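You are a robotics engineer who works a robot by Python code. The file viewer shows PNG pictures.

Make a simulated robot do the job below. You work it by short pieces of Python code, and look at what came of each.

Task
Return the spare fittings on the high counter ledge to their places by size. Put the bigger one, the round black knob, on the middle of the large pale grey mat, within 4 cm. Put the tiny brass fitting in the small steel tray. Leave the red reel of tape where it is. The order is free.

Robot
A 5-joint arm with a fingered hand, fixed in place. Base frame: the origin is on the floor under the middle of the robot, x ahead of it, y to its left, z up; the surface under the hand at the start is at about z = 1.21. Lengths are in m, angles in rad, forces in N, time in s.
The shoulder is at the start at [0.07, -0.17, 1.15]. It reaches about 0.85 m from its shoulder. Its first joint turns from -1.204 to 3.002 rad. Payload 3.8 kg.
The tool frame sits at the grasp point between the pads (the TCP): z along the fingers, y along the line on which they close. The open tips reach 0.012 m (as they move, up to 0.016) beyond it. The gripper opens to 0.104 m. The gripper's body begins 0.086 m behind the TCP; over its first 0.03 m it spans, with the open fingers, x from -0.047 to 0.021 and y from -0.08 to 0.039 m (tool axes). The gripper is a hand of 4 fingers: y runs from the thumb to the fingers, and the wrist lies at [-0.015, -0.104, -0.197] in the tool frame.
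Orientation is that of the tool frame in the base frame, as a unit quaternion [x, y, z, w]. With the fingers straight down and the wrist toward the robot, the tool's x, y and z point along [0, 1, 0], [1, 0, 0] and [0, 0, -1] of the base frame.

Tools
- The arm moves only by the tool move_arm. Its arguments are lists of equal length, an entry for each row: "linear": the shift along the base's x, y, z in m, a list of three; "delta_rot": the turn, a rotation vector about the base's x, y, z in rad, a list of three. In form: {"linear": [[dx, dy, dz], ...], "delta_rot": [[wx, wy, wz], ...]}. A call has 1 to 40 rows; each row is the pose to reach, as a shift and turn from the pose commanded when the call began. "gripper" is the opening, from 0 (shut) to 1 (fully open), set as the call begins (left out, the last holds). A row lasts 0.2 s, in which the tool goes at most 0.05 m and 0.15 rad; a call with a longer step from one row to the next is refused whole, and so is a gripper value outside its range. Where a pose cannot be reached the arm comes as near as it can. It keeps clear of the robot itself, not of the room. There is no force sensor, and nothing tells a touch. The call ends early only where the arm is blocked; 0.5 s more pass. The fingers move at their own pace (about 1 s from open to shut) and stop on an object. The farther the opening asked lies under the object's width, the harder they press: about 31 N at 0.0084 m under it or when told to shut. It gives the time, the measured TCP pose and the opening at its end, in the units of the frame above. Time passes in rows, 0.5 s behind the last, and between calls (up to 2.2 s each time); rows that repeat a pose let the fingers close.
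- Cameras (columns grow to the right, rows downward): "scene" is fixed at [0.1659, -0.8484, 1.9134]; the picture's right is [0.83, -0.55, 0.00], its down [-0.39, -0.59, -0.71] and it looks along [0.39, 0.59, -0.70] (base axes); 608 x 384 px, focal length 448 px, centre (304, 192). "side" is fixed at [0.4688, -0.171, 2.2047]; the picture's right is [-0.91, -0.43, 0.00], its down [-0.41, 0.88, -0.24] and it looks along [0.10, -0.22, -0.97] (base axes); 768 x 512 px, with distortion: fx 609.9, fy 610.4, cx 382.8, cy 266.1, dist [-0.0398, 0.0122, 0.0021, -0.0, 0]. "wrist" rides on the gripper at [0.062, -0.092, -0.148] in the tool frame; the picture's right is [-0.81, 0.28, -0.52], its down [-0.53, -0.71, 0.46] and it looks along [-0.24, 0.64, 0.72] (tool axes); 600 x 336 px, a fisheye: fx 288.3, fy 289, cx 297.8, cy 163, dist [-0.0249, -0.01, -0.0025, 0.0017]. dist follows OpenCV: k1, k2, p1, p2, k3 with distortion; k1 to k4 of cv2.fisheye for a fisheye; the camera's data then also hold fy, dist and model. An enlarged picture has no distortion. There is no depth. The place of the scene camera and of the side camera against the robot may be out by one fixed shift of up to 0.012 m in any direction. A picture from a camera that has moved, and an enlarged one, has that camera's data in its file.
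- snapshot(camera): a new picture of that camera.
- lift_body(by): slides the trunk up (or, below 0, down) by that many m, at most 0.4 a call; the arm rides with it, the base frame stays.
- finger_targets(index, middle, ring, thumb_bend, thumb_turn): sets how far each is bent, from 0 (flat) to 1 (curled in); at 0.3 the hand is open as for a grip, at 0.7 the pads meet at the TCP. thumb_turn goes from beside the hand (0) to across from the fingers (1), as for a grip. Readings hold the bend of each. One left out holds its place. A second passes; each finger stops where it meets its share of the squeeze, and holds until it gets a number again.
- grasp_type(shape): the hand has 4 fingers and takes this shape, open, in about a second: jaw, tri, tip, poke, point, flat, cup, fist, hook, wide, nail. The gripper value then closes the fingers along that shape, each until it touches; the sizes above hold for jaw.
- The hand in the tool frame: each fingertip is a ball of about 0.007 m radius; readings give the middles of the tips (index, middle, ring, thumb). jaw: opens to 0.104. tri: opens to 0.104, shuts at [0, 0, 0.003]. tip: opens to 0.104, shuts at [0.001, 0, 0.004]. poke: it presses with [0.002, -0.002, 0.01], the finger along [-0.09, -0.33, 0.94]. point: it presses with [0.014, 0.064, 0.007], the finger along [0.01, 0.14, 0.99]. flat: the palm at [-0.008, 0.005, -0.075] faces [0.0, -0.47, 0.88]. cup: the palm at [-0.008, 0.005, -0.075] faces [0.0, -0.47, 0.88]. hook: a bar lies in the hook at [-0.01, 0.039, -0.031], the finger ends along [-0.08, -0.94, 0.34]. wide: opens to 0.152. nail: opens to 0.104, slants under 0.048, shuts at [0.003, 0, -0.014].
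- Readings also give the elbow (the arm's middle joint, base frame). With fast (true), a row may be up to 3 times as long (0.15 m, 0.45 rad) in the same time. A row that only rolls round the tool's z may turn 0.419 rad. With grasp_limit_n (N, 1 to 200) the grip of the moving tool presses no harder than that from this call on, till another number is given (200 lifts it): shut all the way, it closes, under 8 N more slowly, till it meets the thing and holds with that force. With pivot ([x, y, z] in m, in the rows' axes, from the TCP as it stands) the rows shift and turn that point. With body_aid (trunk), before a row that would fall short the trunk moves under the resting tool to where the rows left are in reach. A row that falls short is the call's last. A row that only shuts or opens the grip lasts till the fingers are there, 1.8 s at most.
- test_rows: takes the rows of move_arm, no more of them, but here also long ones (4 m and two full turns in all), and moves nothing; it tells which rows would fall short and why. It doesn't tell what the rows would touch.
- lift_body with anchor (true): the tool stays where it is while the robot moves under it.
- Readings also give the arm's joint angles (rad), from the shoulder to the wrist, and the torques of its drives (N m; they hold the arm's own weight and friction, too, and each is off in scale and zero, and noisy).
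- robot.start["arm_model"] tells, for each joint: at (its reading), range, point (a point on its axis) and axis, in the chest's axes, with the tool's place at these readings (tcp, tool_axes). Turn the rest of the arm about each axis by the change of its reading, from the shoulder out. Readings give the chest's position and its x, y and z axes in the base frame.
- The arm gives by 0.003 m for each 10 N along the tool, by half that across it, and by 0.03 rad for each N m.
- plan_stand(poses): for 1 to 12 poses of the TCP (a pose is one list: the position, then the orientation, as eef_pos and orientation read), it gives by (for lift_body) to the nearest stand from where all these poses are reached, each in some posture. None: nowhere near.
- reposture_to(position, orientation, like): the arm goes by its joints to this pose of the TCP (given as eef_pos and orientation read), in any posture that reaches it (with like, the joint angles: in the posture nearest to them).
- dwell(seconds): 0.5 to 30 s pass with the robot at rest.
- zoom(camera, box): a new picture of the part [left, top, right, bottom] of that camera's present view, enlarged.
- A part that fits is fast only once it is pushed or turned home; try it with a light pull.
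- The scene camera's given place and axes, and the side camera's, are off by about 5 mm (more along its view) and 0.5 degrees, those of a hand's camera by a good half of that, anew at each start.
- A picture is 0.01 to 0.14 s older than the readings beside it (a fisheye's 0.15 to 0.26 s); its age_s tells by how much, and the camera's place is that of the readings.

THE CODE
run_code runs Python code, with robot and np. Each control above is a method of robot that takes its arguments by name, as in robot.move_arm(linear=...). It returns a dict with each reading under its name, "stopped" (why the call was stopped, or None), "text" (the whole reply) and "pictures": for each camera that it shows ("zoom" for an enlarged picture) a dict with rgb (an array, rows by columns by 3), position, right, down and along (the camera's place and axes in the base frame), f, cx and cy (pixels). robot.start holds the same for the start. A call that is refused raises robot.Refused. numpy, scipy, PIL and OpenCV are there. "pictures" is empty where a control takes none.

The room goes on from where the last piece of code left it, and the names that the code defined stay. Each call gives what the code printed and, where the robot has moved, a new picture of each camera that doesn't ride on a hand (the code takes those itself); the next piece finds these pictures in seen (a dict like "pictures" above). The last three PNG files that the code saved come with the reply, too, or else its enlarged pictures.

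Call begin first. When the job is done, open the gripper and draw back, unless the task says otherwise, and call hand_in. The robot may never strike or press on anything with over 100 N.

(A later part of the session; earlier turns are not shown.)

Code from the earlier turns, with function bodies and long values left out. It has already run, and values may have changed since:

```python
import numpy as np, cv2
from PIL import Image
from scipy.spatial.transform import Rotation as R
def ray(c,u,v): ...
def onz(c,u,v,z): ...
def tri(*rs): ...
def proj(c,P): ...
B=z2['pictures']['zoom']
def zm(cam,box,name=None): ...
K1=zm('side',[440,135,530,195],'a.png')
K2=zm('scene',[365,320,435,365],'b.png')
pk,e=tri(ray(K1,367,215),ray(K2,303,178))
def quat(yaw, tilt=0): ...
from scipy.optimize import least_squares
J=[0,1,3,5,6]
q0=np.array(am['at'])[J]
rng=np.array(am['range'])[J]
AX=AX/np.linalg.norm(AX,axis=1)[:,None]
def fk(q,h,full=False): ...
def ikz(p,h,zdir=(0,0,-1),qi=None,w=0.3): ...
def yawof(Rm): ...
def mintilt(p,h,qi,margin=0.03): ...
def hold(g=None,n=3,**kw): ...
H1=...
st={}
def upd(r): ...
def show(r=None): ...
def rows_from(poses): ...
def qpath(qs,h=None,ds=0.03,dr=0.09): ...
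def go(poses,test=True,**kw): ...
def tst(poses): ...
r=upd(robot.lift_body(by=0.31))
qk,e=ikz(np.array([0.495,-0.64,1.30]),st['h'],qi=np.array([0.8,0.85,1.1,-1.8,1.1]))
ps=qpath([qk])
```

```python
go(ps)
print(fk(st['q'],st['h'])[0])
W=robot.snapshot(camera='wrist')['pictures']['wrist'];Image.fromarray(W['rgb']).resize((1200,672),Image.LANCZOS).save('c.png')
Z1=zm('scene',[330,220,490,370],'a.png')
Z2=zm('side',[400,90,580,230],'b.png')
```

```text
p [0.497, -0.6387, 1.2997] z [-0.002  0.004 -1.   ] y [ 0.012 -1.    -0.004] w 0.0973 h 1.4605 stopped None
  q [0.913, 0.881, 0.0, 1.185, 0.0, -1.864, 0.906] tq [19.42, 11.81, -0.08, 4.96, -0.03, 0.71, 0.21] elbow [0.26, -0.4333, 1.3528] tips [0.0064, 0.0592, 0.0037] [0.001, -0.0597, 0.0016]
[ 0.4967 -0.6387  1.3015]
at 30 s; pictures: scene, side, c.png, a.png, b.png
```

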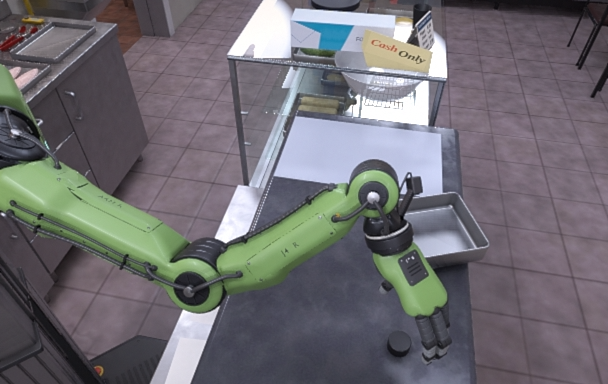

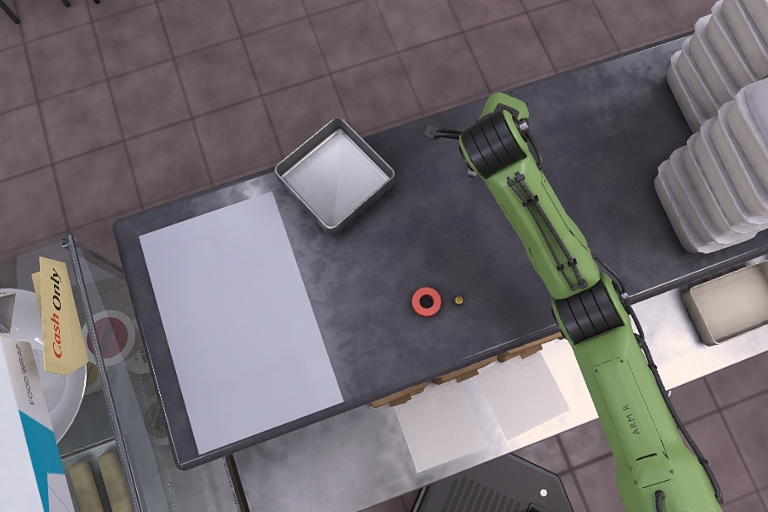

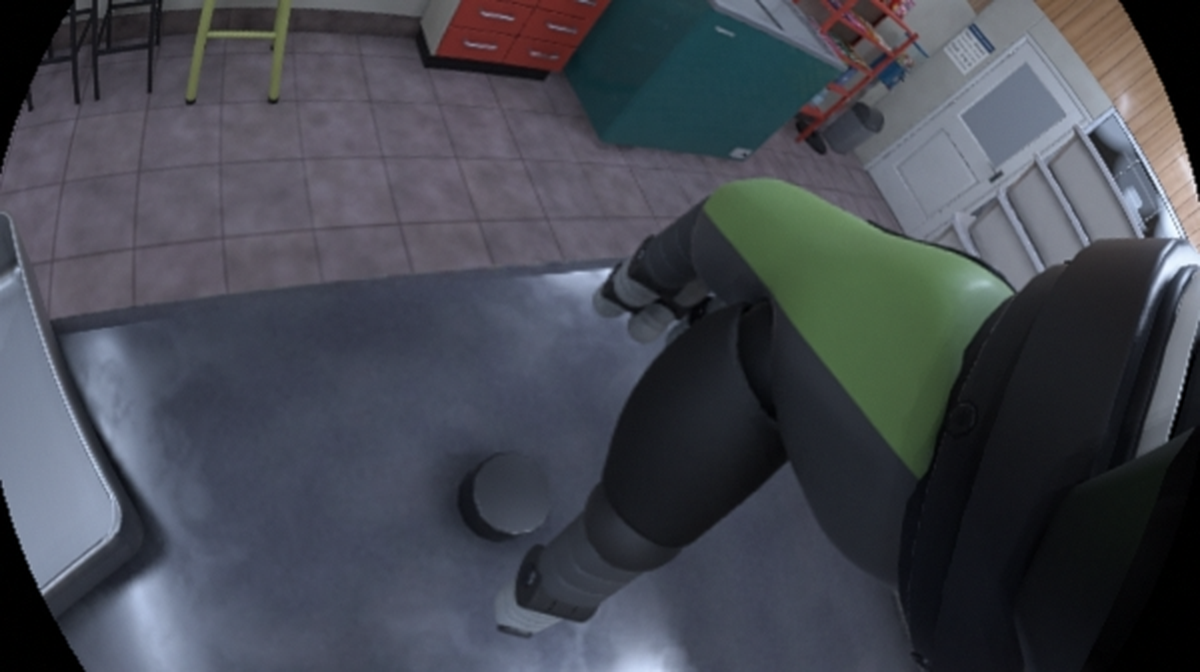

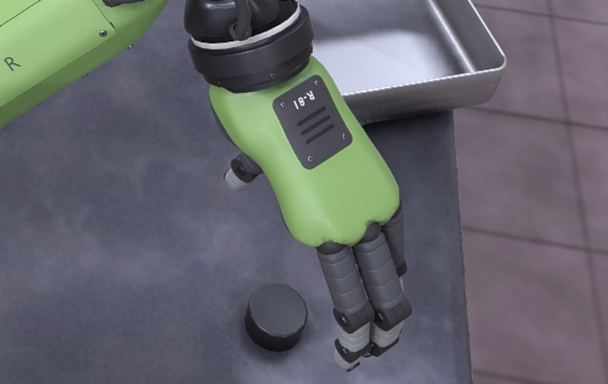

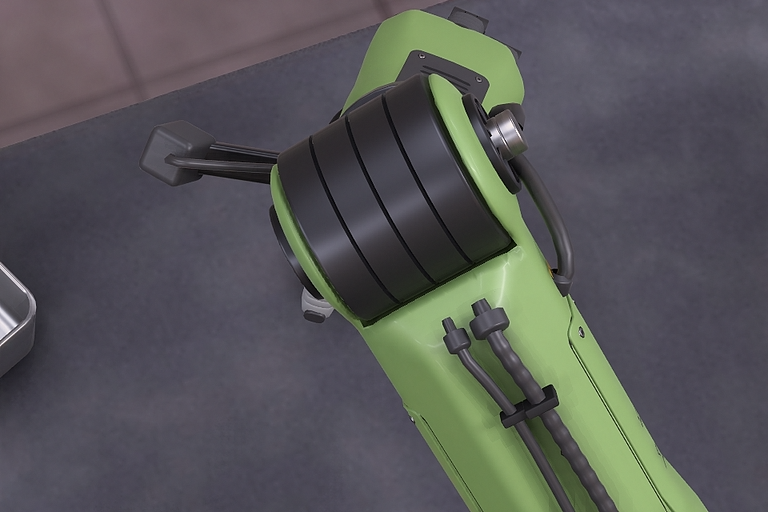

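```python
def tipsW(r=None):
    r=r or st['r'];Rm=R.from_quat(r['orientation']).as_matrix()
    return np.array(r['eef_pos'])+np.array(r['fingertips'])@Rm.T
def overlay(c,name,extra=[],off=np.zeros(3),tips=(0,1,2,3)):
    im=np.ascontiguousarray(c['rgb']).copy()
    for P in tipsW()[list(tips)]:
        u=proj(c,P+off);d=(P+off-c['position'])@c['along']
        cv2.circle(im,(int(round(u[0])),int(round(u[1]))),int(round(0.007*c['f']/d)),(0,255,255),1)
    for P in extra:
        u=proj(c,np.array(P)+off);cv2.drawMarker(im,(int(round(u[0])),int(round(u[1]))),(255,0,0),cv2.MARKER_CROSS,10,1)
    Image.fromarray(im).save(name)
print(tipsW())
Z1=zm('scene',[365,270,465,370]);overlay(Z1,'a.png')
Z2=zm('side',[445,150,505,195]);overlay(Z2,'b.png')
Z3=zm('wrist',[200,190,340,330]);overlay(Z3,'c.png',[pk])
```

```text
[[ 0.5041 -0.6978  1.2957]
 [ 0.4867 -0.6977  1.296 ]
 [ 0.4705 -0.6982  1.2991]
 [ 0.4973 -0.579   1.2983]]
at 33 s; pictures: a.png, b.png, c.png
```

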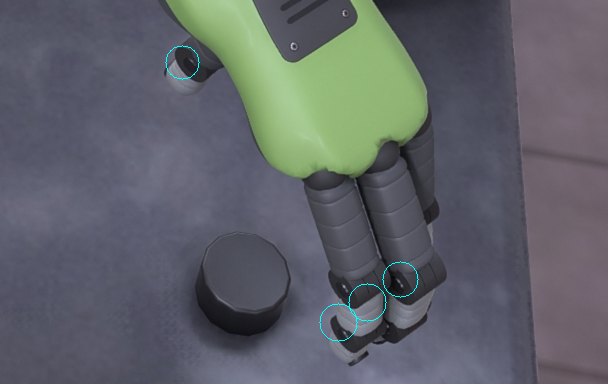

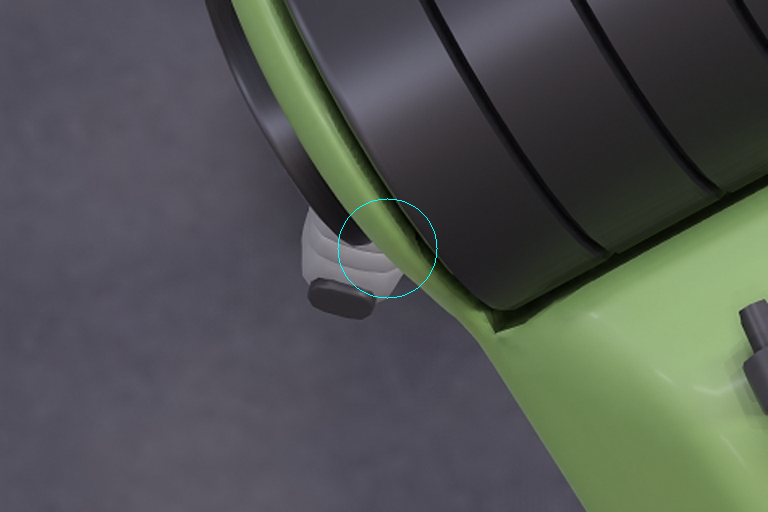

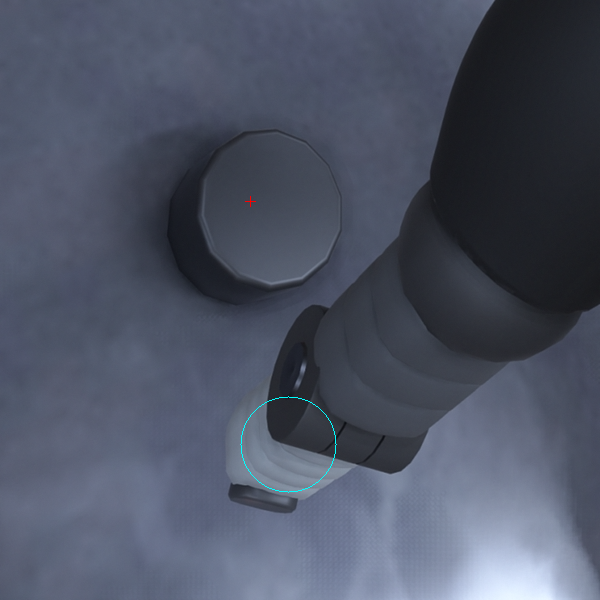

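```python
pt,e=tri(ray(Z1,184,78),ray(Z2,348,265));off=pt-tipsW()[3];print(pt,e,'off',off)
pkc=pk-off;print('knob corrected',pkc)
print('wrist',onz(Z3,272,208,pkc[2]), 'dia',np.linalg.norm(onz(Z3,201,208,pkc[2])-onz(Z3,343,208,pkc[2])))
o,d=ray(Z3,272,452);print('wrist thumb err',onz(Z3,272,452,tipsW()[3][2])-tipsW()[3])
# knob height from scene zoom: top near rim vs bottom near rim
for c,a,b in [(K2,(322,268),(308,321)),(K1,(365,298),(350,339))]:
    P=onz(c,*a,pk[2]);o,d=ray(c,*b)
    p,e=tri((P,np.array([0,0,1.])),(o,d));print('bottom',p,e,pk[2]-p[2])
P=onz(B,229,291,1.214);p,e=tri((P,np.array([0,0,1.])),ray(B,229,318));print('brass bottom',p,e)
P=onz(B,323,204,1.2145);p,e=tri((P,np.array([0,0,1.])),ray(B,323,233));print('tape bottom',p,e)
```

```text
[ 0.5009 -0.58    1.2846] [np.float64(0.0009100505684710621), np.float64(0.0009100505684710331)] off [ 0.0036 -0.001  -0.0137]
knob corrected [ 0.4913 -0.6397  1.2315]
wrist [ 0.4931 -0.636   1.2315] dia 0.0357162078058759
wrist thumb err [0.0019 0.0019 0.    ]
bottom [ 0.4846 -0.6561  1.196 ] [np.float64(0.0003191617708809463), np.float64(0.0003191617708805713)] 0.021720698003080408
bottom [ 0.489  -0.6242  1.1963] [np.float64(0.00015016656234958186), np.float64(0.00015016656234958362)] 0.02146519916525036
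brass bottom [ 0.4283 -0.4004  1.2016] [np.float64(0.00014357713159270444), np.float64(0.00014357713159267272)]
tape bottom [ 0.4663 -0.3899  1.2012] [np.float64(1.3357136110014914e-05), np.float64(1.3357136109945767e-05)]
at 33 s; pictures: none, as the robot has not moved
```

```python
def cpath(pts,zdir=(0,0,-1),ds=0.02,h=None):
    h=st['h'] if h is None else h
    out=[];pa=st['p'];q=st['q']
    for pb in pts:
        pb=np.array(pb,float);n=int(max(1,np.ceil(np.linalg.norm(pb-pa)/ds)))
        for t in np.linspace(0,1,n+1)[1:]:
            P=pa+(pb-pa)*t;q,e=ikz(P,h,zdir,q)
            assert e<1e-3,(P,e,q)
            out.append(fk(q,h))
        pa=pb
    return out
r=upd(robot.grasp_type(shape='tri'));print(r['fingertips'])
r=upd(hold(0.4));print(r['width'],r['fingertips'])
r=upd(hold(0.68));print(r['width'],r['fingertips'])
go(cpath([[0.4915,-0.639,1.25]],ds=0.012))
print(tipsW())
Z1=zm('scene',[355,290,455,380]);overlay(Z1,'a.png',off=off)
Z3=zm('wrist',[200,130,380,330]);overlay(Z3,'c.png',[pkc])
```

```text
[[0.0082, 0.0577, 0.0027], [-0.0089, 0.058, 0.0043], [-0.0248, -0.0069, -0.0512], [0.001, -0.0597, 0.0016]]
0.0412 [[0.0087, 0.0273, 0.0039], [-0.0093, 0.0275, 0.0042], [-0.0248, -0.007, -0.0558], [-0.0001, -0.0291, 0.003]]
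0.0708 [[0.0084, 0.0417, 0.0037], [-0.0079, 0.0423, 0.004], [-0.0248, -0.007, -0.0558], [0.0002, -0.043, 0.0034]]
p [0.4923, -0.6413, 1.2501] z [ 0. -0. -1.] y [-0.102 -0.995  0.   ] w 0.0708 h 1.4605 stopped None
  q [0.812, 0.866, 0.0, 1.162, 0.0, -1.831, 1.066] tq [18.67, 12.88, 0.24, 5.89, -0.06, 0.61, 0.26] elbow [0.249, -0.4306, 1.3307] tips [0.0084, 0.0417, 0.0037] [0.0002, -0.043, 0.0034]
[[ 0.4964 -0.6836  1.2464]
 [ 0.4801 -0.6826  1.2461]
 [ 0.4683 -0.6318  1.3059]
 [ 0.4969 -0.5985  1.2467]]
at 41 s; pictures: scene, side, a.png, c.png
```

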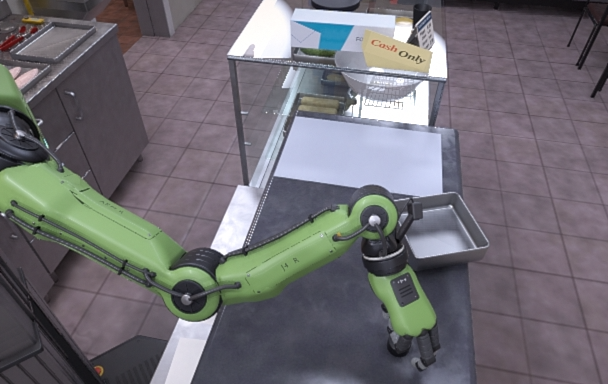

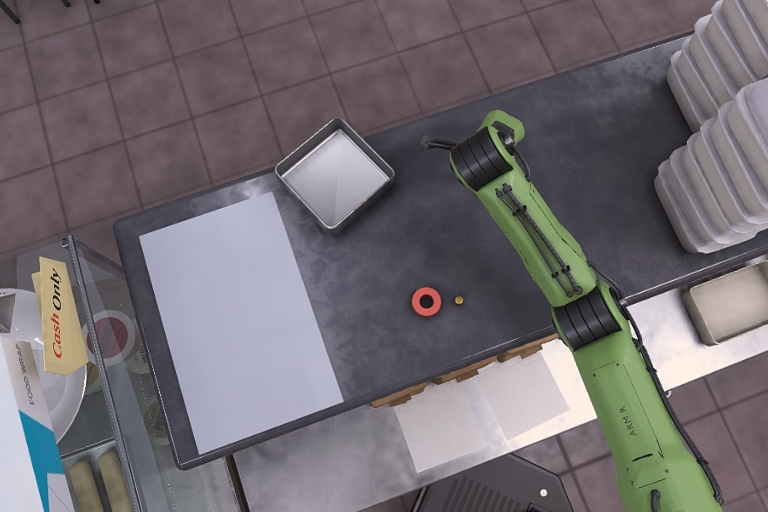

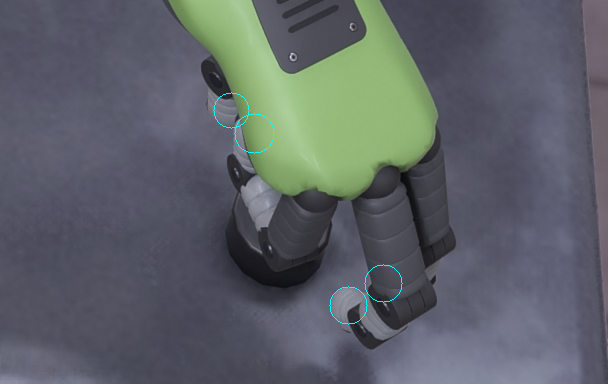

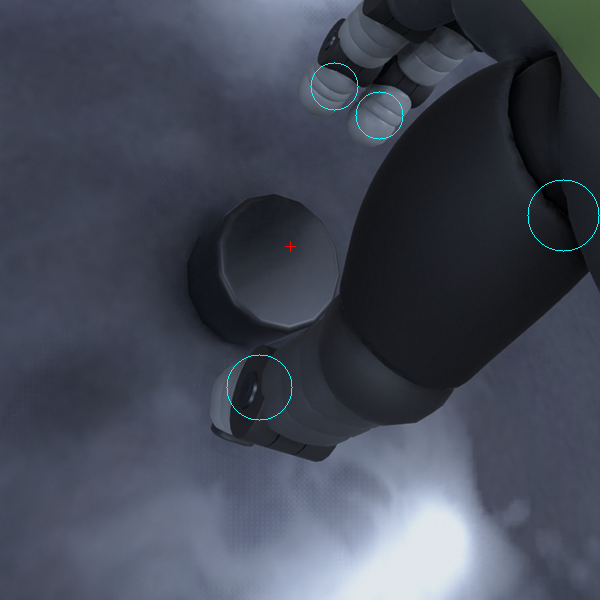

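```python
ps=cpath([[0.4915,-0.6385,1.226]],ds=0.007);go(ps+[ps[-1]])
Z1=zm('scene',[355,290,455,380]);overlay(Z1,'a.png',off=off)
r=upd(hold(0.0,n=8,grasp_limit_n=12));show();print(r['fingertips'],r['bend'])
Z1=zm('scene',[355,290,455,380],'b.png')
Z3=zm('wrist',[200,130,380,330],'c.png')
```

```text
p [0.4908, -0.6394, 1.2263] z [-0.002  0.    -1.   ] y [-0.124 -0.992  0.   ] w 0.0708 h 1.4605 stopped None
  q [0.768, 0.853, 0.0, 1.148, 0.0, -1.803, 1.117] tq [19.23, 12.28, -0.02, 5.35, 0.02, 0.66, 0.3] elbow [0.2476, -0.4254, 1.3222] tips [0.0084, 0.0417, 0.0037] [0.0002, -0.043, 0.0034]
p [0.491, -0.6393, 1.2265] z [-0.002  0.    -1.   ] y [-0.124 -0.992  0.   ] w 0.0273 h 1.4605 stopped None
  q [0.768, 0.853, 0.0, 1.148, 0.0, -1.803, 1.117] tq [18.54, 13.24, 0.38, 5.6, -0.05, 0.64, 0.32] elbow [0.2476, -0.4254, 1.3222] tips [0.0095, 0.0173, 0.0027] [0.0001, -0.0235, 0.0024]
[[0.0095, 0.0173, 0.0027], [-0.0089, 0.0199, 0.0038], [-0.0254, -0.0051, -0.0652], [0.0001, -0.0235, 0.0024]] [0.63, 0.6, 1.0, 0.58, 1.0]
at 45 s; pictures: scene, side, a.png, b.png, c.png
```

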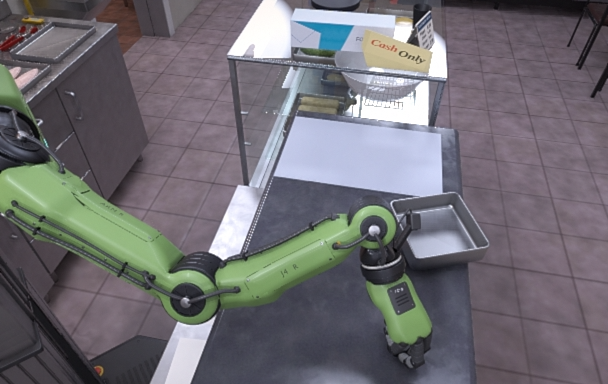

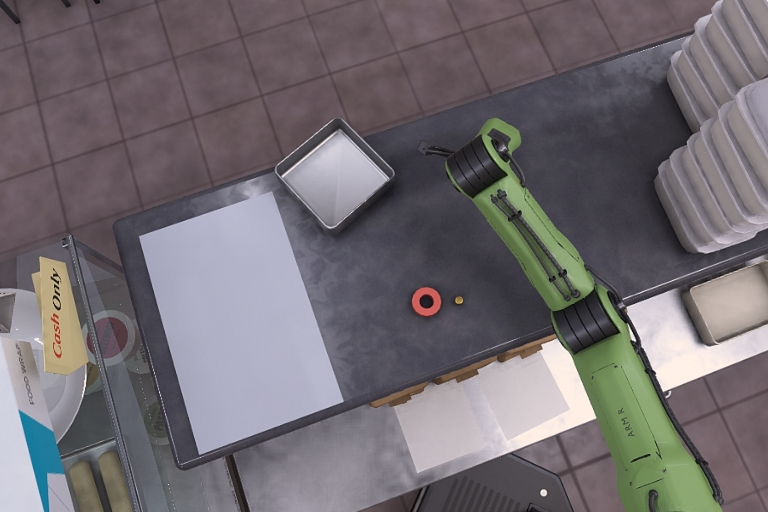

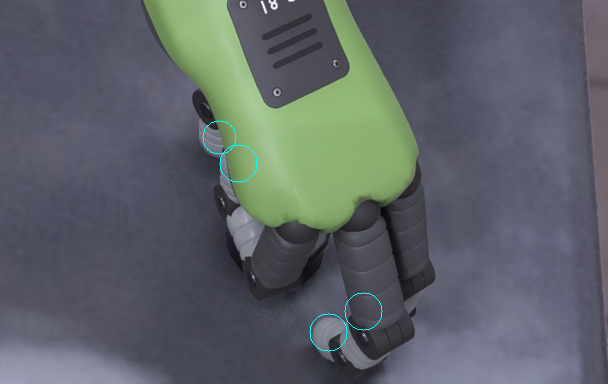

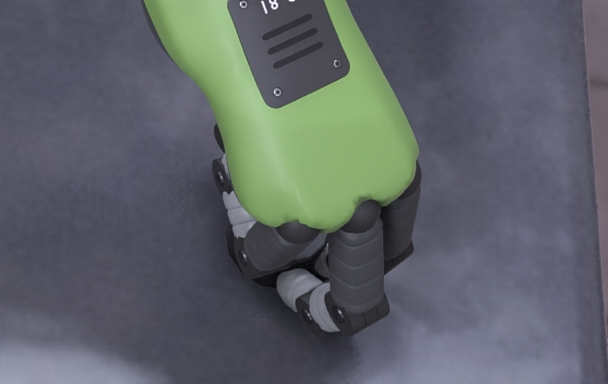

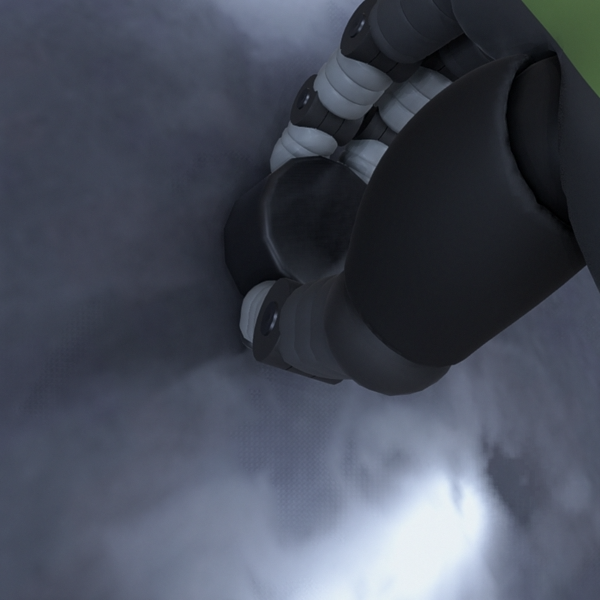

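```python
zg=st['p'][2]
ps=cpath([[0.491,-0.6393,1.256]],ds=0.007);go(ps)
print(st['r']['fingertips'])
Z1=zm('scene',[355,290,455,380],'b.png')
Z3=zm('wrist',[200,130,380,330],'c.png')
```

```text
p [0.4892, -0.6404, 1.2569] z [ 0.002 -0.004 -1.   ] y [-0.098 -0.995  0.004] w 0.0271 h 1.4605 stopped None
  q [0.812, 0.873, 0.0, 1.18, 0.0, -1.845, 1.058] tq [18.76, 12.1, 0.14, 5.36, -0.07, 0.63, 0.3] elbow [0.2479, -0.4294, 1.3306] tips [0.0088, 0.0166, 0.0034] [0.0001, -0.0235, 0.0024]
[[0.0088, 0.0166, 0.0034], [-0.0088, 0.0206, 0.0044], [-0.0247, -0.0035, -0.0663], [0.0001, -0.0235, 0.0024]]
at 47 s; pictures: scene, side, b.png, c.png
```

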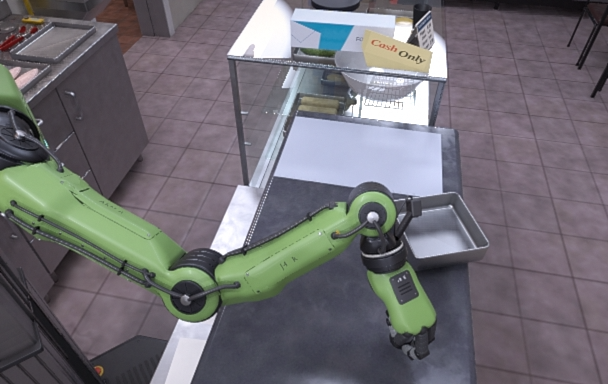

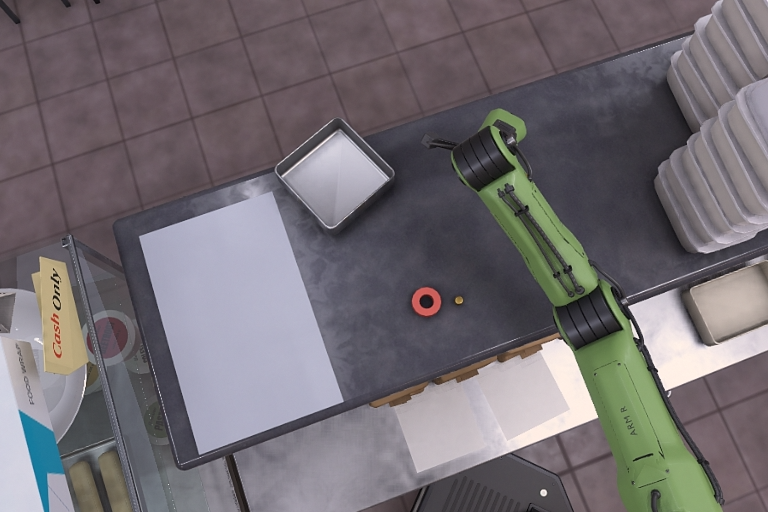

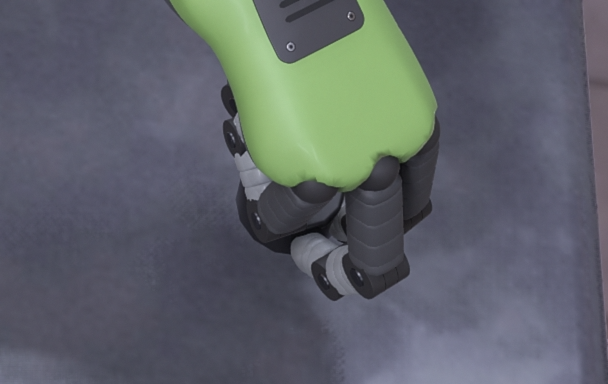

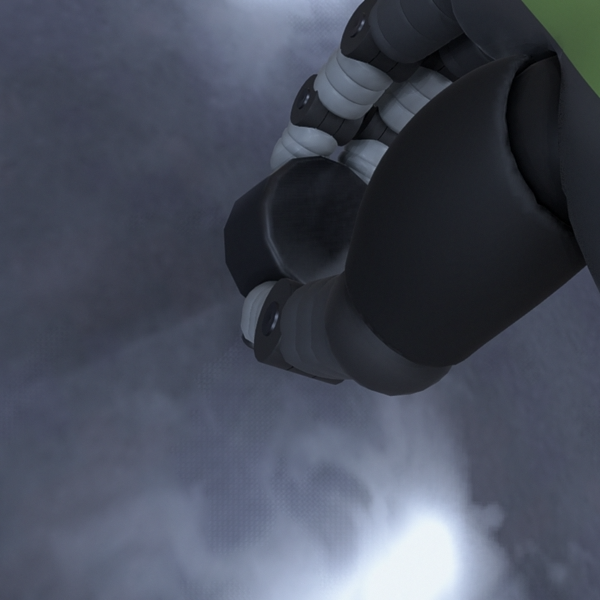

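```python
MC=np.array([0.7535,-0.216])
ps=cpath([[0.495,-0.639,1.31],[0.62,-0.47,1.315],[MC[0],MC[1],1.30],[MC[0],MC[1],1.26]],ds=0.02);print(len(ps));tst(ps)
go(ps)
print(st['r']['fingertips'])
Z1=zm('scene',[290,90,430,200],'b.png')
Z3=zm('wrist',[200,130,380,330],'c.png')
```

```text
32
every row is in reach
fingertips at the last pose, as now bent (base frame): [[0.771, -0.208, 1.256], [0.774, -0.226, 1.255], [0.747, -0.239, 1.325], [0.731, -0.211, 1.256]]
p [0.7534, -0.2125, 1.259] z [-0.001  0.001 -1.   ] y [ 0.992 -0.124 -0.001] w 0.0271 h 1.4605 stopped None
  q [1.126, 0.086, 0.0, 0.965, 0.0, -1.449, 0.063] tq [29.09, 3.12, 0.15, 7.0, -0.01, 0.86, 0.28] elbow [0.3874, -0.1993, 1.3389] tips [0.0074, 0.0167, 0.0025] [0.0014, -0.0235, 0.003]
[[0.0074, 0.0167, 0.0025], [-0.0072, 0.0199, 0.0039], [-0.0247, -0.0035, -0.0663], [0.0014, -0.0235, 0.003]]
at 54 s; pictures: scene, side, b.png, c.png
```

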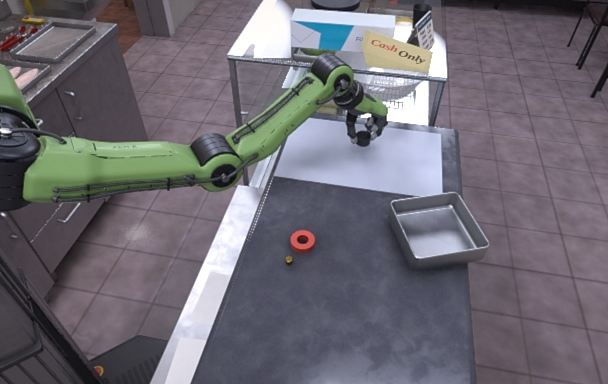

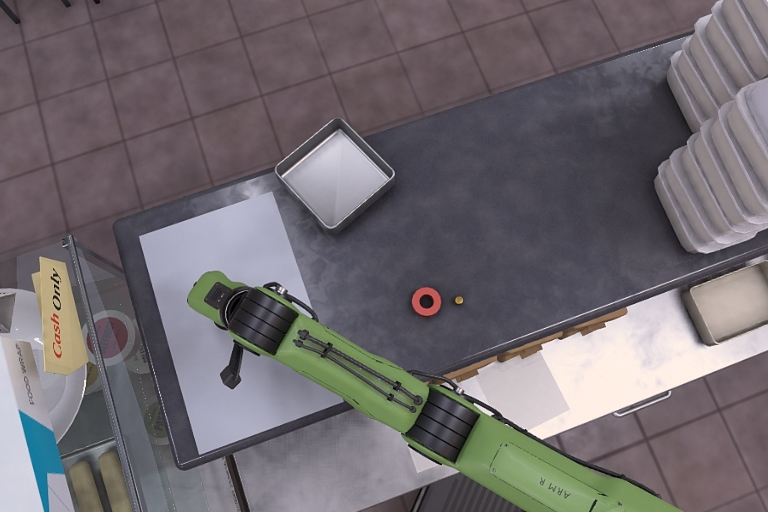

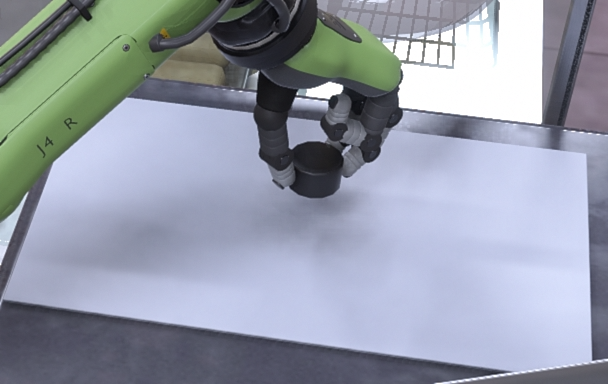

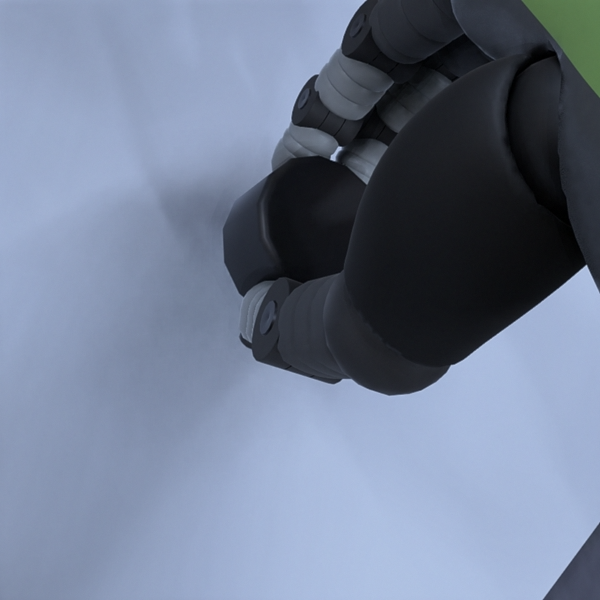

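```python
go(cpath([[MC[0],MC[1],1.234]],ds=0.007))
for z in (1.231,1.229,1.2275):
    go(cpath([[MC[0],MC[1],z]],ds=0.002))
Z1=zm('scene',[335,120,390,165],'b.png')
Z3=zm('wrist',[200,130,380,330],'c.png')
```

```text
p [0.7536, -0.2176, 1.2329] z [-0.    -0.003 -1.   ] y [ 0.991 -0.134  0.   ] w 0.0272 h 1.4605 stopped None
  q [1.086, 0.091, 0.0, 0.956, 0.0, -1.398, 0.07] tq [29.67, 2.22, 0.3, 6.94, -0.05, 0.88, 0.28] elbow [0.3834, -0.2011, 1.3275] tips [0.0074, 0.0167, 0.0025] [-0.0001, -0.024, 0.0027]
p [0.7544, -0.2158, 1.2324] z [ 0.  0. -1.] y [ 0.991 -0.134  0.   ] w 0.0272 h 1.4605 stopped None
  q [1.082, 0.089, 0.0, 0.958, 0.0, -1.398, 0.072] tq [29.0, 2.52, 0.36, 7.33, -0.08, 1.0, 0.38] elbow [0.3844, -0.1998, 1.3249] tips [0.0074, 0.0167, 0.0025] [-0.0001, -0.024, 0.0027]
p [0.7532, -0.2157, 1.231] z [-0.    -0.003 -1.   ] y [ 0.991 -0.134  0.   ] w 0.0258 h 1.4605 stopped None
  q [1.075, 0.091, 0.0, 0.965, 0.0, -1.398, 0.072] tq [28.6, 2.9, -0.31, 7.31, 0.0, 0.89, 0.32] elbow [0.3826, -0.1991, 1.3248] tips [0.0093, 0.0172, 0.0049] [-0.0001, -0.024, 0.0027]
p [0.7533, -0.2158, 1.2284] z [ 0.006  0.005 -1.   ] y [ 0.99  -0.142  0.005] w 0.0262 h 1.4586 stopped None
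  q [1.068, 0.091, 0.0, 0.969, 0.0, -1.389, 0.08] tq [24.09, 2.69, 0.19, 5.14, -0.09, 0.61, 0.26] elbow [0.3783, -0.201, 1.3218] tips [0.0093, 0.0172, 0.0049] [-0.0001, -0.024, 0.0027]
at 57 s; pictures: scene, side, b.png, c.png
```

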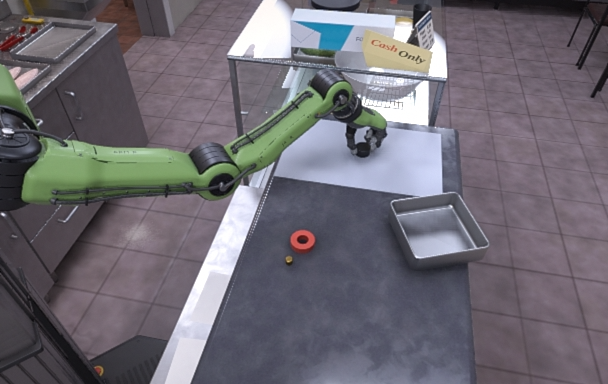

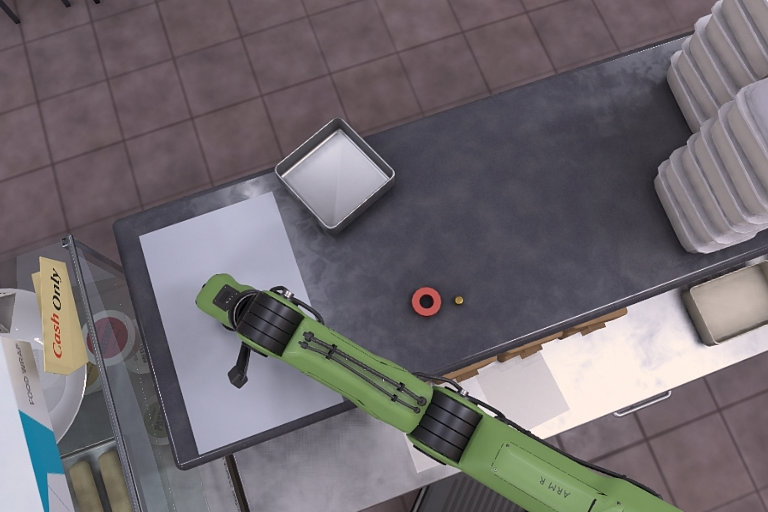

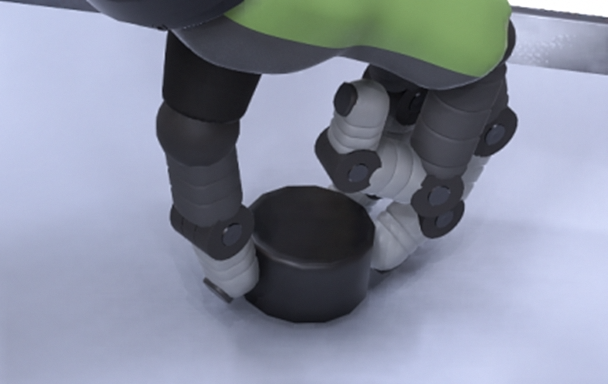

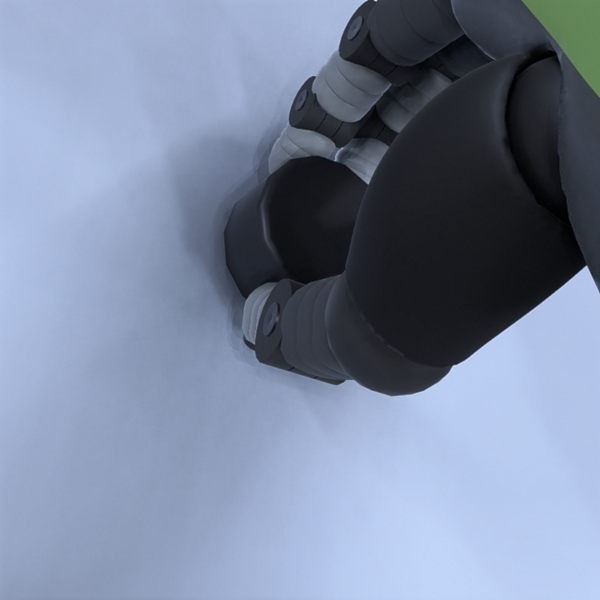

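```python
r=upd(hold(0.62,n=6));show()
go(cpath([[MC[0],MC[1],1.26],[MC[0],MC[1],1.32]],ds=0.012))
Z1=zm('scene',[335,120,390,165],'b.png')
```

```text
p [0.7527, -0.2165, 1.2252] z [ 0.003  0.003 -1.   ] y [ 0.99  -0.142  0.003] w 0.0652 h 1.4598 stopped None
  q [1.066, 0.091, 0.0, 0.965, 0.0, -1.388, 0.079] tq [28.69, 2.6, -0.09, 6.49, 0.02, 0.94, 0.29] elbow [0.3772, -0.2028, 1.3227] tips [0.0092, 0.0388, 0.0039] [-0.0012, -0.0409, 0.0031]
p [0.7533, -0.2161, 1.3195] z [-0.001  0.004 -1.   ] y [ 0.992 -0.128 -0.002] w 0.0652 h 1.4598 stopped None
  q [1.243, 0.093, 0.0, 0.937, 0.0, -1.538, 0.052] tq [29.99, 2.53, 0.16, 6.75, -0.01, 0.85, 0.27] elbow [0.3994, -0.2004, 1.379] tips [0.0092, 0.0388, 0.0039] [-0.0001, -0.0411, 0.0031]
at 62 s; pictures: scene, side, b.png
```

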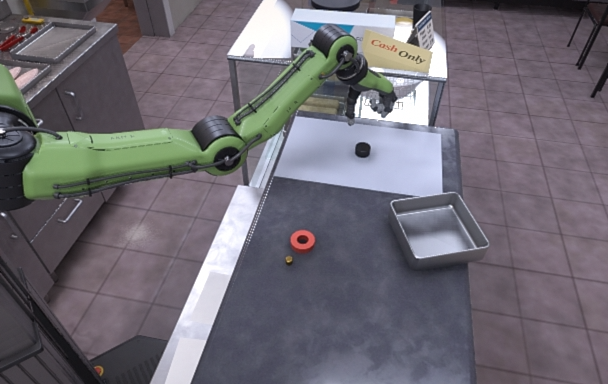

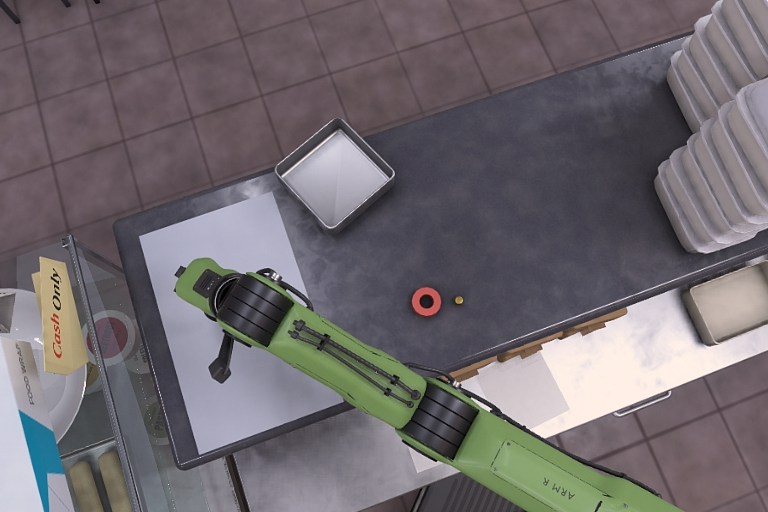

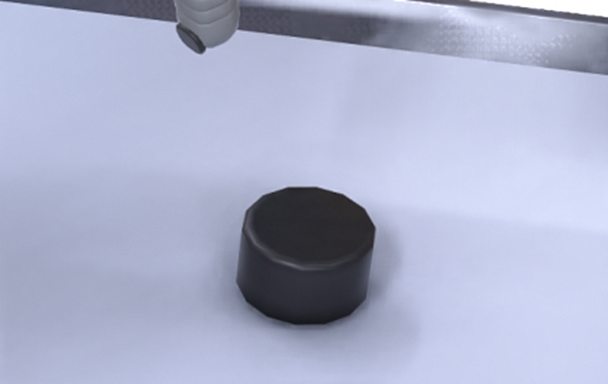

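```python
PB=np.array([0.430,-0.3945,1.222])
def iklev(p,h,qi,yz=0.0,margin=0.02,wy=10):
    def f(q):
        P,Rm=fk(q,h);return np.r_[200*(P-p),wy*(Rm[2,1]-yz),Rm[:,2]-[0,0,-1]]
    r=least_squares(f,np.clip(qi,rng[:,0]+margin+1e-4,rng[:,1]-margin-1e-4),bounds=(rng[:,0]+margin,rng[:,1]-margin))
    return r.x,np.linalg.norm(r.fun[:3])/200
h=1.484
for q6 in np.arange(-0.4,2.3,0.15):
    def f(x):
        return fk(np.r_[x,-1.99,q6],h)[0]-PB
    r=least_squares(f,[0.13,0.73,2.3]);q=np.r_[r.x,-1.99,q6]
    P,Rm,pts=fk(q,h,True)
    print(q.round(2),round(np.linalg.norm(r.fun),4),'tilt',round(np.arccos(-Rm[2,2]),2),'x',Rm[:,0].round(2),'y',Rm[:,1].round(2),'z',Rm[:,2].round(2),'elbow',pts[2].round(2))
```

```text
[ 0.24  0.59  2.25 -1.99 -0.4 ] 0.0 tilt 0.81 x [-0.23  0.71 -0.66] y [ 0.96  0.04 -0.28] z [-0.17 -0.7  -0.69] elbow [ 0.17 -0.36  1.22]
[ 0.24  0.6   2.25 -1.99 -0.25] 0.0 tilt 0.74 x [-0.09  0.76 -0.64] y [ 0.98 -0.05 -0.2 ] z [-0.19 -0.64 -0.74] elbow [ 0.16 -0.36  1.22]
[ 0.23  0.62  2.25 -1.99 -0.1 ] 0.0 tilt 0.66 x [ 0.04  0.8  -0.6 ] y [ 0.98 -0.15 -0.13] z [-0.19 -0.58 -0.79] elbow [ 0.16 -0.37  1.22]
[ 0.22  0.63  2.26 -1.99  0.05] 0.0 tilt 0.59 x [ 0.18  0.81 -0.55] y [ 0.97 -0.25 -0.06] z [-0.19 -0.53 -0.83] elbow [ 0.16 -0.37  1.22]
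[ 0.21  0.65  2.27 -1.99  0.2 ] 0.0 tilt 0.52 x [ 0.3   0.81 -0.5 ] y [ 0.94 -0.35  0.  ] z [-0.17 -0.47 -0.87] elbow [ 0.16 -0.37  1.23]
[ 0.2   0.67  2.27 -1.99  0.35] 0.0 tilt 0.45 x [ 0.42  0.8  -0.43] y [ 0.89 -0.44  0.06] z [-0.14 -0.41 -0.9 ] elbow [ 0.15 -0.38  1.23]
[ 0.19  0.68  2.28 -1.99  0.5 ] 0.0 tilt 0.38 x [ 0.53  0.77 -0.35] y [ 0.84 -0.53  0.11] z [-0.1  -0.35 -0.93] elbow [ 0.15 -0.38  1.23]
[ 0.17  0.7   2.29 -1.99  0.65] 0.0 tilt 0.31 x [ 0.63  0.73 -0.27] y [ 0.77 -0.62  0.15] z [-0.05 -0.3  -0.95] elbow [ 0.14 -0.39  1.23]
[ 0.16  0.71  2.3  -1.99  0.8 ] 0.0 tilt 0.26 x [ 0.72  0.67 -0.18] y [ 0.7  -0.69  0.18] z [-0.   -0.26 -0.97] elbow [ 0.14 -0.39  1.24]
[ 0.14  0.73  2.32 -1.99  0.95] 0.0 tilt 0.22 x [ 0.79  0.61 -0.08] y [ 0.61 -0.77  0.2 ] z [ 0.06 -0.21 -0.98] elbow [ 0.13 -0.4   1.24]
[ 0.12  0.74  2.33 -1.99  1.1 ] 0.0 tilt 0.21 x [0.85 0.53 0.01] y [ 0.52 -0.83  0.21] z [ 0.12 -0.17 -0.98] elbow [ 0.13 -0.4   1.24]
[ 0.1   0.75  2.34 -1.99  1.25] 0.0 tilt 0.24 x [0.89 0.45 0.11] y [ 0.42 -0.88  0.21] z [ 0.19 -0.14 -0.97] elbow [ 0.12 -0.4   1.24]
[ 0.08  0.76  2.35 -1.99  1.4 ] 0.0 tilt 0.29 x [0.91 0.36 0.21] y [ 0.32 -0.93  0.2 ] z [ 0.26 -0.11 -0.96] elbow [ 0.12 -0.4   1.24]
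[ 0.06  0.77  2.36 -1.99  1.55] 0.0 tilt 0.35 x [0.92 0.26 0.3 ] y [ 0.22 -0.96  0.17] z [ 0.33 -0.09 -0.94] elbow [ 0.11 -0.41  1.24]
[ 0.04  0.77  2.37 -1.99  1.7 ] 0.0 tilt 0.42 x [0.91 0.16 0.39] y [ 0.12 -0.98  0.13] z [ 0.41 -0.07 -0.91] elbow [ 0.11 -0.41  1.24]
[ 0.03  0.78  2.37 -1.99  1.85] 0.0 tilt 0.5 x [0.88 0.05 0.47] y [ 0.02 -1.    0.08] z [ 0.48 -0.06 -0.88] elbow [ 0.11 -0.41  1.24]
[ 0.01  0.77  2.38 -1.99  2.  ] 0.0 tilt 0.58 x [ 0.83 -0.06  0.55] y [-0.08 -1.    0.02] z [ 0.55 -0.06 -0.84] elbow [ 0.1  -0.41  1.24]
[ 0.    0.77  2.38 -1.99  2.15] 0.0 tilt 0.66 x [ 0.77 -0.17  0.61] y [-0.17 -0.98 -0.05] z [ 0.61 -0.06 -0.79] elbow [ 0.1  -0.41  1.24]
at 62 s; pictures: none, as the robot has not moved
```

```python
Rs=R.from_quat([0.70710678,0.70710678,0,0]).as_matrix();Ps=np.array([0.582,-0.1375,1.4209])
def onplaneY(c,u,v,Y):
    o,d=ray(c,u,v);return o+d*(Y-o[1])/d[1]
th=onplaneY(H1,236,288,-0.1375);o1=th-(Ps+Rs@[0,-0.0217,0.0024]);print('thumb tip off',o1)
for n,uv,x in [('thumb knuckle',(222,258),0),('index tip',(311,263),0),('ring PIP',(355,220),-0.042),('ring DIP',(297,224),-0.037),('ring tip',(275,187),-0.026)]:
    P=onplaneY(H1,*uv,-0.1375+x)-o1;print(n,Rs.T@(P-Ps))
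def ikq6(p,h,q6,q5=-1.99,x0=(0.1,0.75,2.3)):
    r=least_squares(lambda x:fk(np.r_[x,q5,q6],h)[0]-p,x0);return np.r_[r.x,q5,q6],np.linalg.norm(r.fun)
for z in (1.22,1.24,1.26,1.28,1.30):
    q,e=ikq6(np.array([0.430,-0.3945,z]),1.484,1.72);P,Rm,pts=fk(q,1.484,True)
    print(z,q.round(2),round(e,4),Rm[2].round(2),pts[2].round(2))
```

```text
thumb tip off [ 0.0018 -0.     -0.0022]
thumb knuckle [ 0.     -0.0284 -0.0162]
index tip [0.     0.0213 0.0028]
ring PIP [-0.042   0.0199 -0.041 ]
ring DIP [-0.037  -0.0086 -0.0456]
ring tip [-0.026  -0.0131 -0.0605]
1.22 [ 0.04  0.77  2.36 -1.99  1.72] 0.0 [ 0.4   0.12 -0.91] [ 0.11 -0.41  1.24]
1.24 [ 0.04  0.81  2.41 -1.99  1.72] 0.0 [ 0.42  0.17 -0.89] [ 0.11 -0.42  1.25]
1.26 [ 0.05  0.85  2.45 -1.99  1.72] 0.0 [ 0.44  0.21 -0.87] [ 0.11 -0.42  1.26]
1.28 [ 0.06  0.89  2.49 -1.99  1.72] 0.0 [ 0.46  0.26 -0.85] [ 0.11 -0.43  1.27]
1.3 [ 0.07  0.93  2.53 -1.99  1.72] 0.0 [ 0.48  0.3  -0.83] [ 0.11 -0.44  1.28]
at 62 s; pictures: none, as the robot has not moved
```

```python
r=upd(robot.grasp_type(shape='tip'))
r=upd(hold(0.34));print(r['width'],r['fingertips'])
r=upd(robot.lift_body(by=0.022));show()
h=st['h']
qh,e=ikq6(np.array([0.445,-0.41,1.275]),h,1.85,-1.96);print(qh,e)
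qm,e=ikq6(np.array([0.56,-0.40,1.33]),h,1.0,-1.9,x0=(0.6,0.6,1.6));print(qm,e)
ps=qpath([qm,qh]);print(len(ps))
for t in np.linspace(0,1,6):
    P,Rm,pts=fk(st['q']+(qm-st['q'])*t,h,True);print(P,Rm[2].round(2),pts[2].round(3))
for t in np.linspace(0,1,6):
    P,Rm,pts=fk(qm+(qh-qm)*t,h,True);print(P,Rm[2].round(2),pts[2].round(3),'edge dist',round((pts[2][:2]-[0.461,-0.22])@[-0.707,0.707],3))
tst(ps)
```

```text
0.0331 [[0.0002, 0.0248, 0.0039], [-0.0089, -0.0033, -0.0464], [-0.0249, -0.007, -0.0556], [-0.0008, -0.0251, 0.0022]]
p [0.7548, -0.2172, 1.3403] z [ 0.002  0.004 -1.   ] y [ 0.992 -0.128  0.001] w 0.0344 h 1.4807 stopped None
  q [1.243, 0.093, 0.0, 0.935, 0.0, -1.534, 0.054] tq [30.12, 1.82, -0.15, 6.35, -0.05, 0.77, 0.34] elbow [0.397, -0.2017, 1.4011] tips [0.0002, 0.0248, 0.0039] [0.0001, -0.026, 0.0034]
[ 0.0753  0.8892  2.4172 -1.96    1.85  ] 1.823961787901554e-08
[ 0.6032  0.6021  2.0219 -1.9     1.    ] 3.140577749459959e-09
21
[ 0.754  -0.2171  1.3405] [ 0.  0. -1.] [ 0.4   -0.201  1.4  ]
[ 0.7279 -0.2758  1.3279] [ 0.07  0.02 -1.  ] [ 0.382 -0.235  1.361]
[ 0.6928 -0.3256  1.3206] [ 0.12  0.06 -0.99] [ 0.357 -0.269  1.327]
[ 0.6514 -0.3637  1.3192] [ 0.17  0.11 -0.98] [ 0.326 -0.301  1.299]
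[ 0.6064 -0.3886  1.3229] [ 0.23  0.16 -0.96] [ 0.291 -0.332  1.279]
[ 0.56 -0.4   1.33] [ 0.29  0.23 -0.93] [ 0.253 -0.362  1.267]
[ 0.56 -0.4   1.33] [ 0.29  0.23 -0.93] [ 0.253 -0.362  1.267] edge dist 0.047
[ 0.5369 -0.4076  1.3137] [ 0.34  0.23 -0.91] [ 0.224 -0.378  1.259] edge dist 0.056
[ 0.5136 -0.4124  1.3005] [ 0.39  0.22 -0.89] [ 0.195 -0.393  1.256] edge dist 0.066
[ 0.4905 -0.4144  1.2898] [ 0.44  0.22 -0.87] [ 0.167 -0.407  1.256] edge dist 0.076
[ 0.4676 -0.4135  1.2815] [ 0.5   0.21 -0.84] [ 0.14  -0.42   1.261] edge dist 0.085
[ 0.445 -0.41   1.275] [ 0.54  0.2  -0.81] [ 0.115 -0.433  1.27 ] edge dist 0.094
every row is in reach
fingertips at the last pose, as now bent (base frame): [[0.448, -0.435, 1.278], [0.411, -0.402, 1.31], [0.393, -0.399, 1.307], [0.445, -0.385, 1.269]]
at 66 s; pictures: scene, side
```

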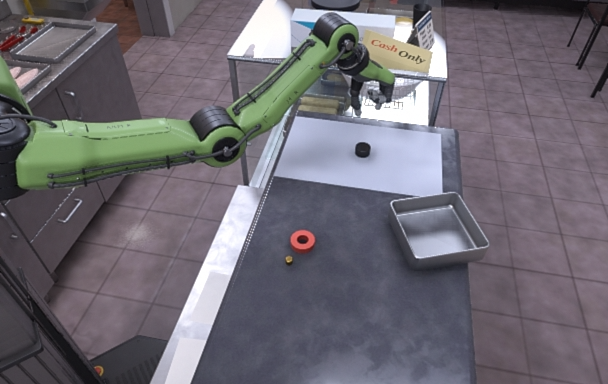

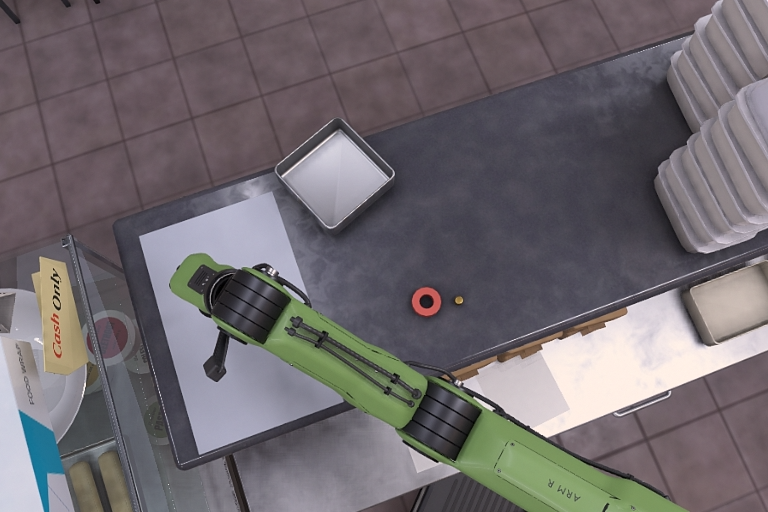

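```python
E1=zm('side',[380,360,520,490]);E2=zm('scene',[170,90,270,180])
def elbowcyl(q,h,r=0.045,L=0.05):
    Rm=np.eye(3)
    for i in range(2): Rm=Rm@R.from_rotvec(AX[i]*(q[i]-q0[i])).as_matrix()
    ax=Rm@AX[2];c=fk(q,h,True)[2][2]
    a=np.cross(ax,[0,0,1]);a/=np.linalg.norm(a);b=np.cross(ax,a)
    return np.array([c+ax*l+r*(np.cos(t)*a+np.sin(t)*b) for l in (-L,0,L) for t in np.linspace(0,2*np.pi,24,endpoint=False)])
def clr(P):
    d=(P[:,:2]-[0.458,-0.219])@[-0.707,0.707];z=P[:,2]-1.21
    return np.min(np.where((d>0)|(z>0),np.hypot(np.maximum(d,0),np.maximum(z,0)),np.maximum(d,z)))
C=elbowcyl(st['q'],st['h'])
overlay(E1,'a.png',C,off=off*0.7);overlay(E2,'b.png',C,off=off*0.7)
def chk(qs):
    qa=st['q']
    for qb in qs:
        for t in np.linspace(0,1,6)[1:]:
            q=qa+(qb-qa)*t;P,Rm,pts=fk(q,st['h'],True);print(q.round(2),P.round(3),pts[2].round(3),'clr',round(clr(elbowcyl(q,st['h'])),3))
        qa=qb
qg,e=ikq6(PB,h,1.85,-1.98)
chk([qm,qh,qg])
```

```text
[ 1.12  0.19  1.15 -1.61  0.24] [ 0.728 -0.276  1.328] [ 0.382 -0.235  1.361] clr 0.111
[ 0.99  0.3   1.37 -1.68  0.43] [ 0.693 -0.326  1.321] [ 0.357 -0.269  1.327] clr 0.077
[ 0.86  0.4   1.59 -1.75  0.62] [ 0.651 -0.364  1.319] [ 0.326 -0.301  1.299] clr 0.051
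[ 0.73  0.5   1.8  -1.83  0.81] [ 0.606 -0.389  1.323] [ 0.291 -0.332  1.279] clr 0.032
[ 0.6   0.6   2.02 -1.9   1.  ] [ 0.56 -0.4   1.33] [ 0.253 -0.362  1.267] clr 0.026
[ 0.5   0.66  2.1  -1.91  1.17] [ 0.537 -0.408  1.314] [ 0.224 -0.378  1.259] clr 0.028
[ 0.39  0.72  2.18 -1.92  1.34] [ 0.514 -0.412  1.3  ] [ 0.195 -0.393  1.256] clr 0.033
[ 0.29  0.77  2.26 -1.94  1.51] [ 0.49  -0.414  1.29 ] [ 0.167 -0.407  1.256] clr 0.042
[ 0.18  0.83  2.34 -1.95  1.68] [ 0.468 -0.414  1.281] [ 0.14  -0.42   1.261] clr 0.052
[ 0.08  0.89  2.42 -1.96  1.85] [ 0.445 -0.41   1.275] [ 0.115 -0.433  1.27 ] clr 0.064
[ 0.06  0.87  2.41 -1.96  1.85] [ 0.442 -0.407  1.264] [ 0.114 -0.429  1.264] clr 0.065
[ 0.05  0.85  2.4  -1.97  1.85] [ 0.44  -0.404  1.254] [ 0.111 -0.424  1.258] clr 0.066
[ 0.04  0.83  2.4  -1.97  1.85] [ 0.437 -0.401  1.243] [ 0.109 -0.42   1.253] clr 0.069
[ 0.03  0.81  2.39 -1.98  1.85] [ 0.433 -0.398  1.232] [ 0.107 -0.415  1.247] clr 0.069
[ 0.02  0.79  2.38 -1.98  1.85] [ 0.43  -0.394  1.222] [ 0.104 -0.41   1.242] clr 0.068
at 66 s; pictures: a.png, b.png
```

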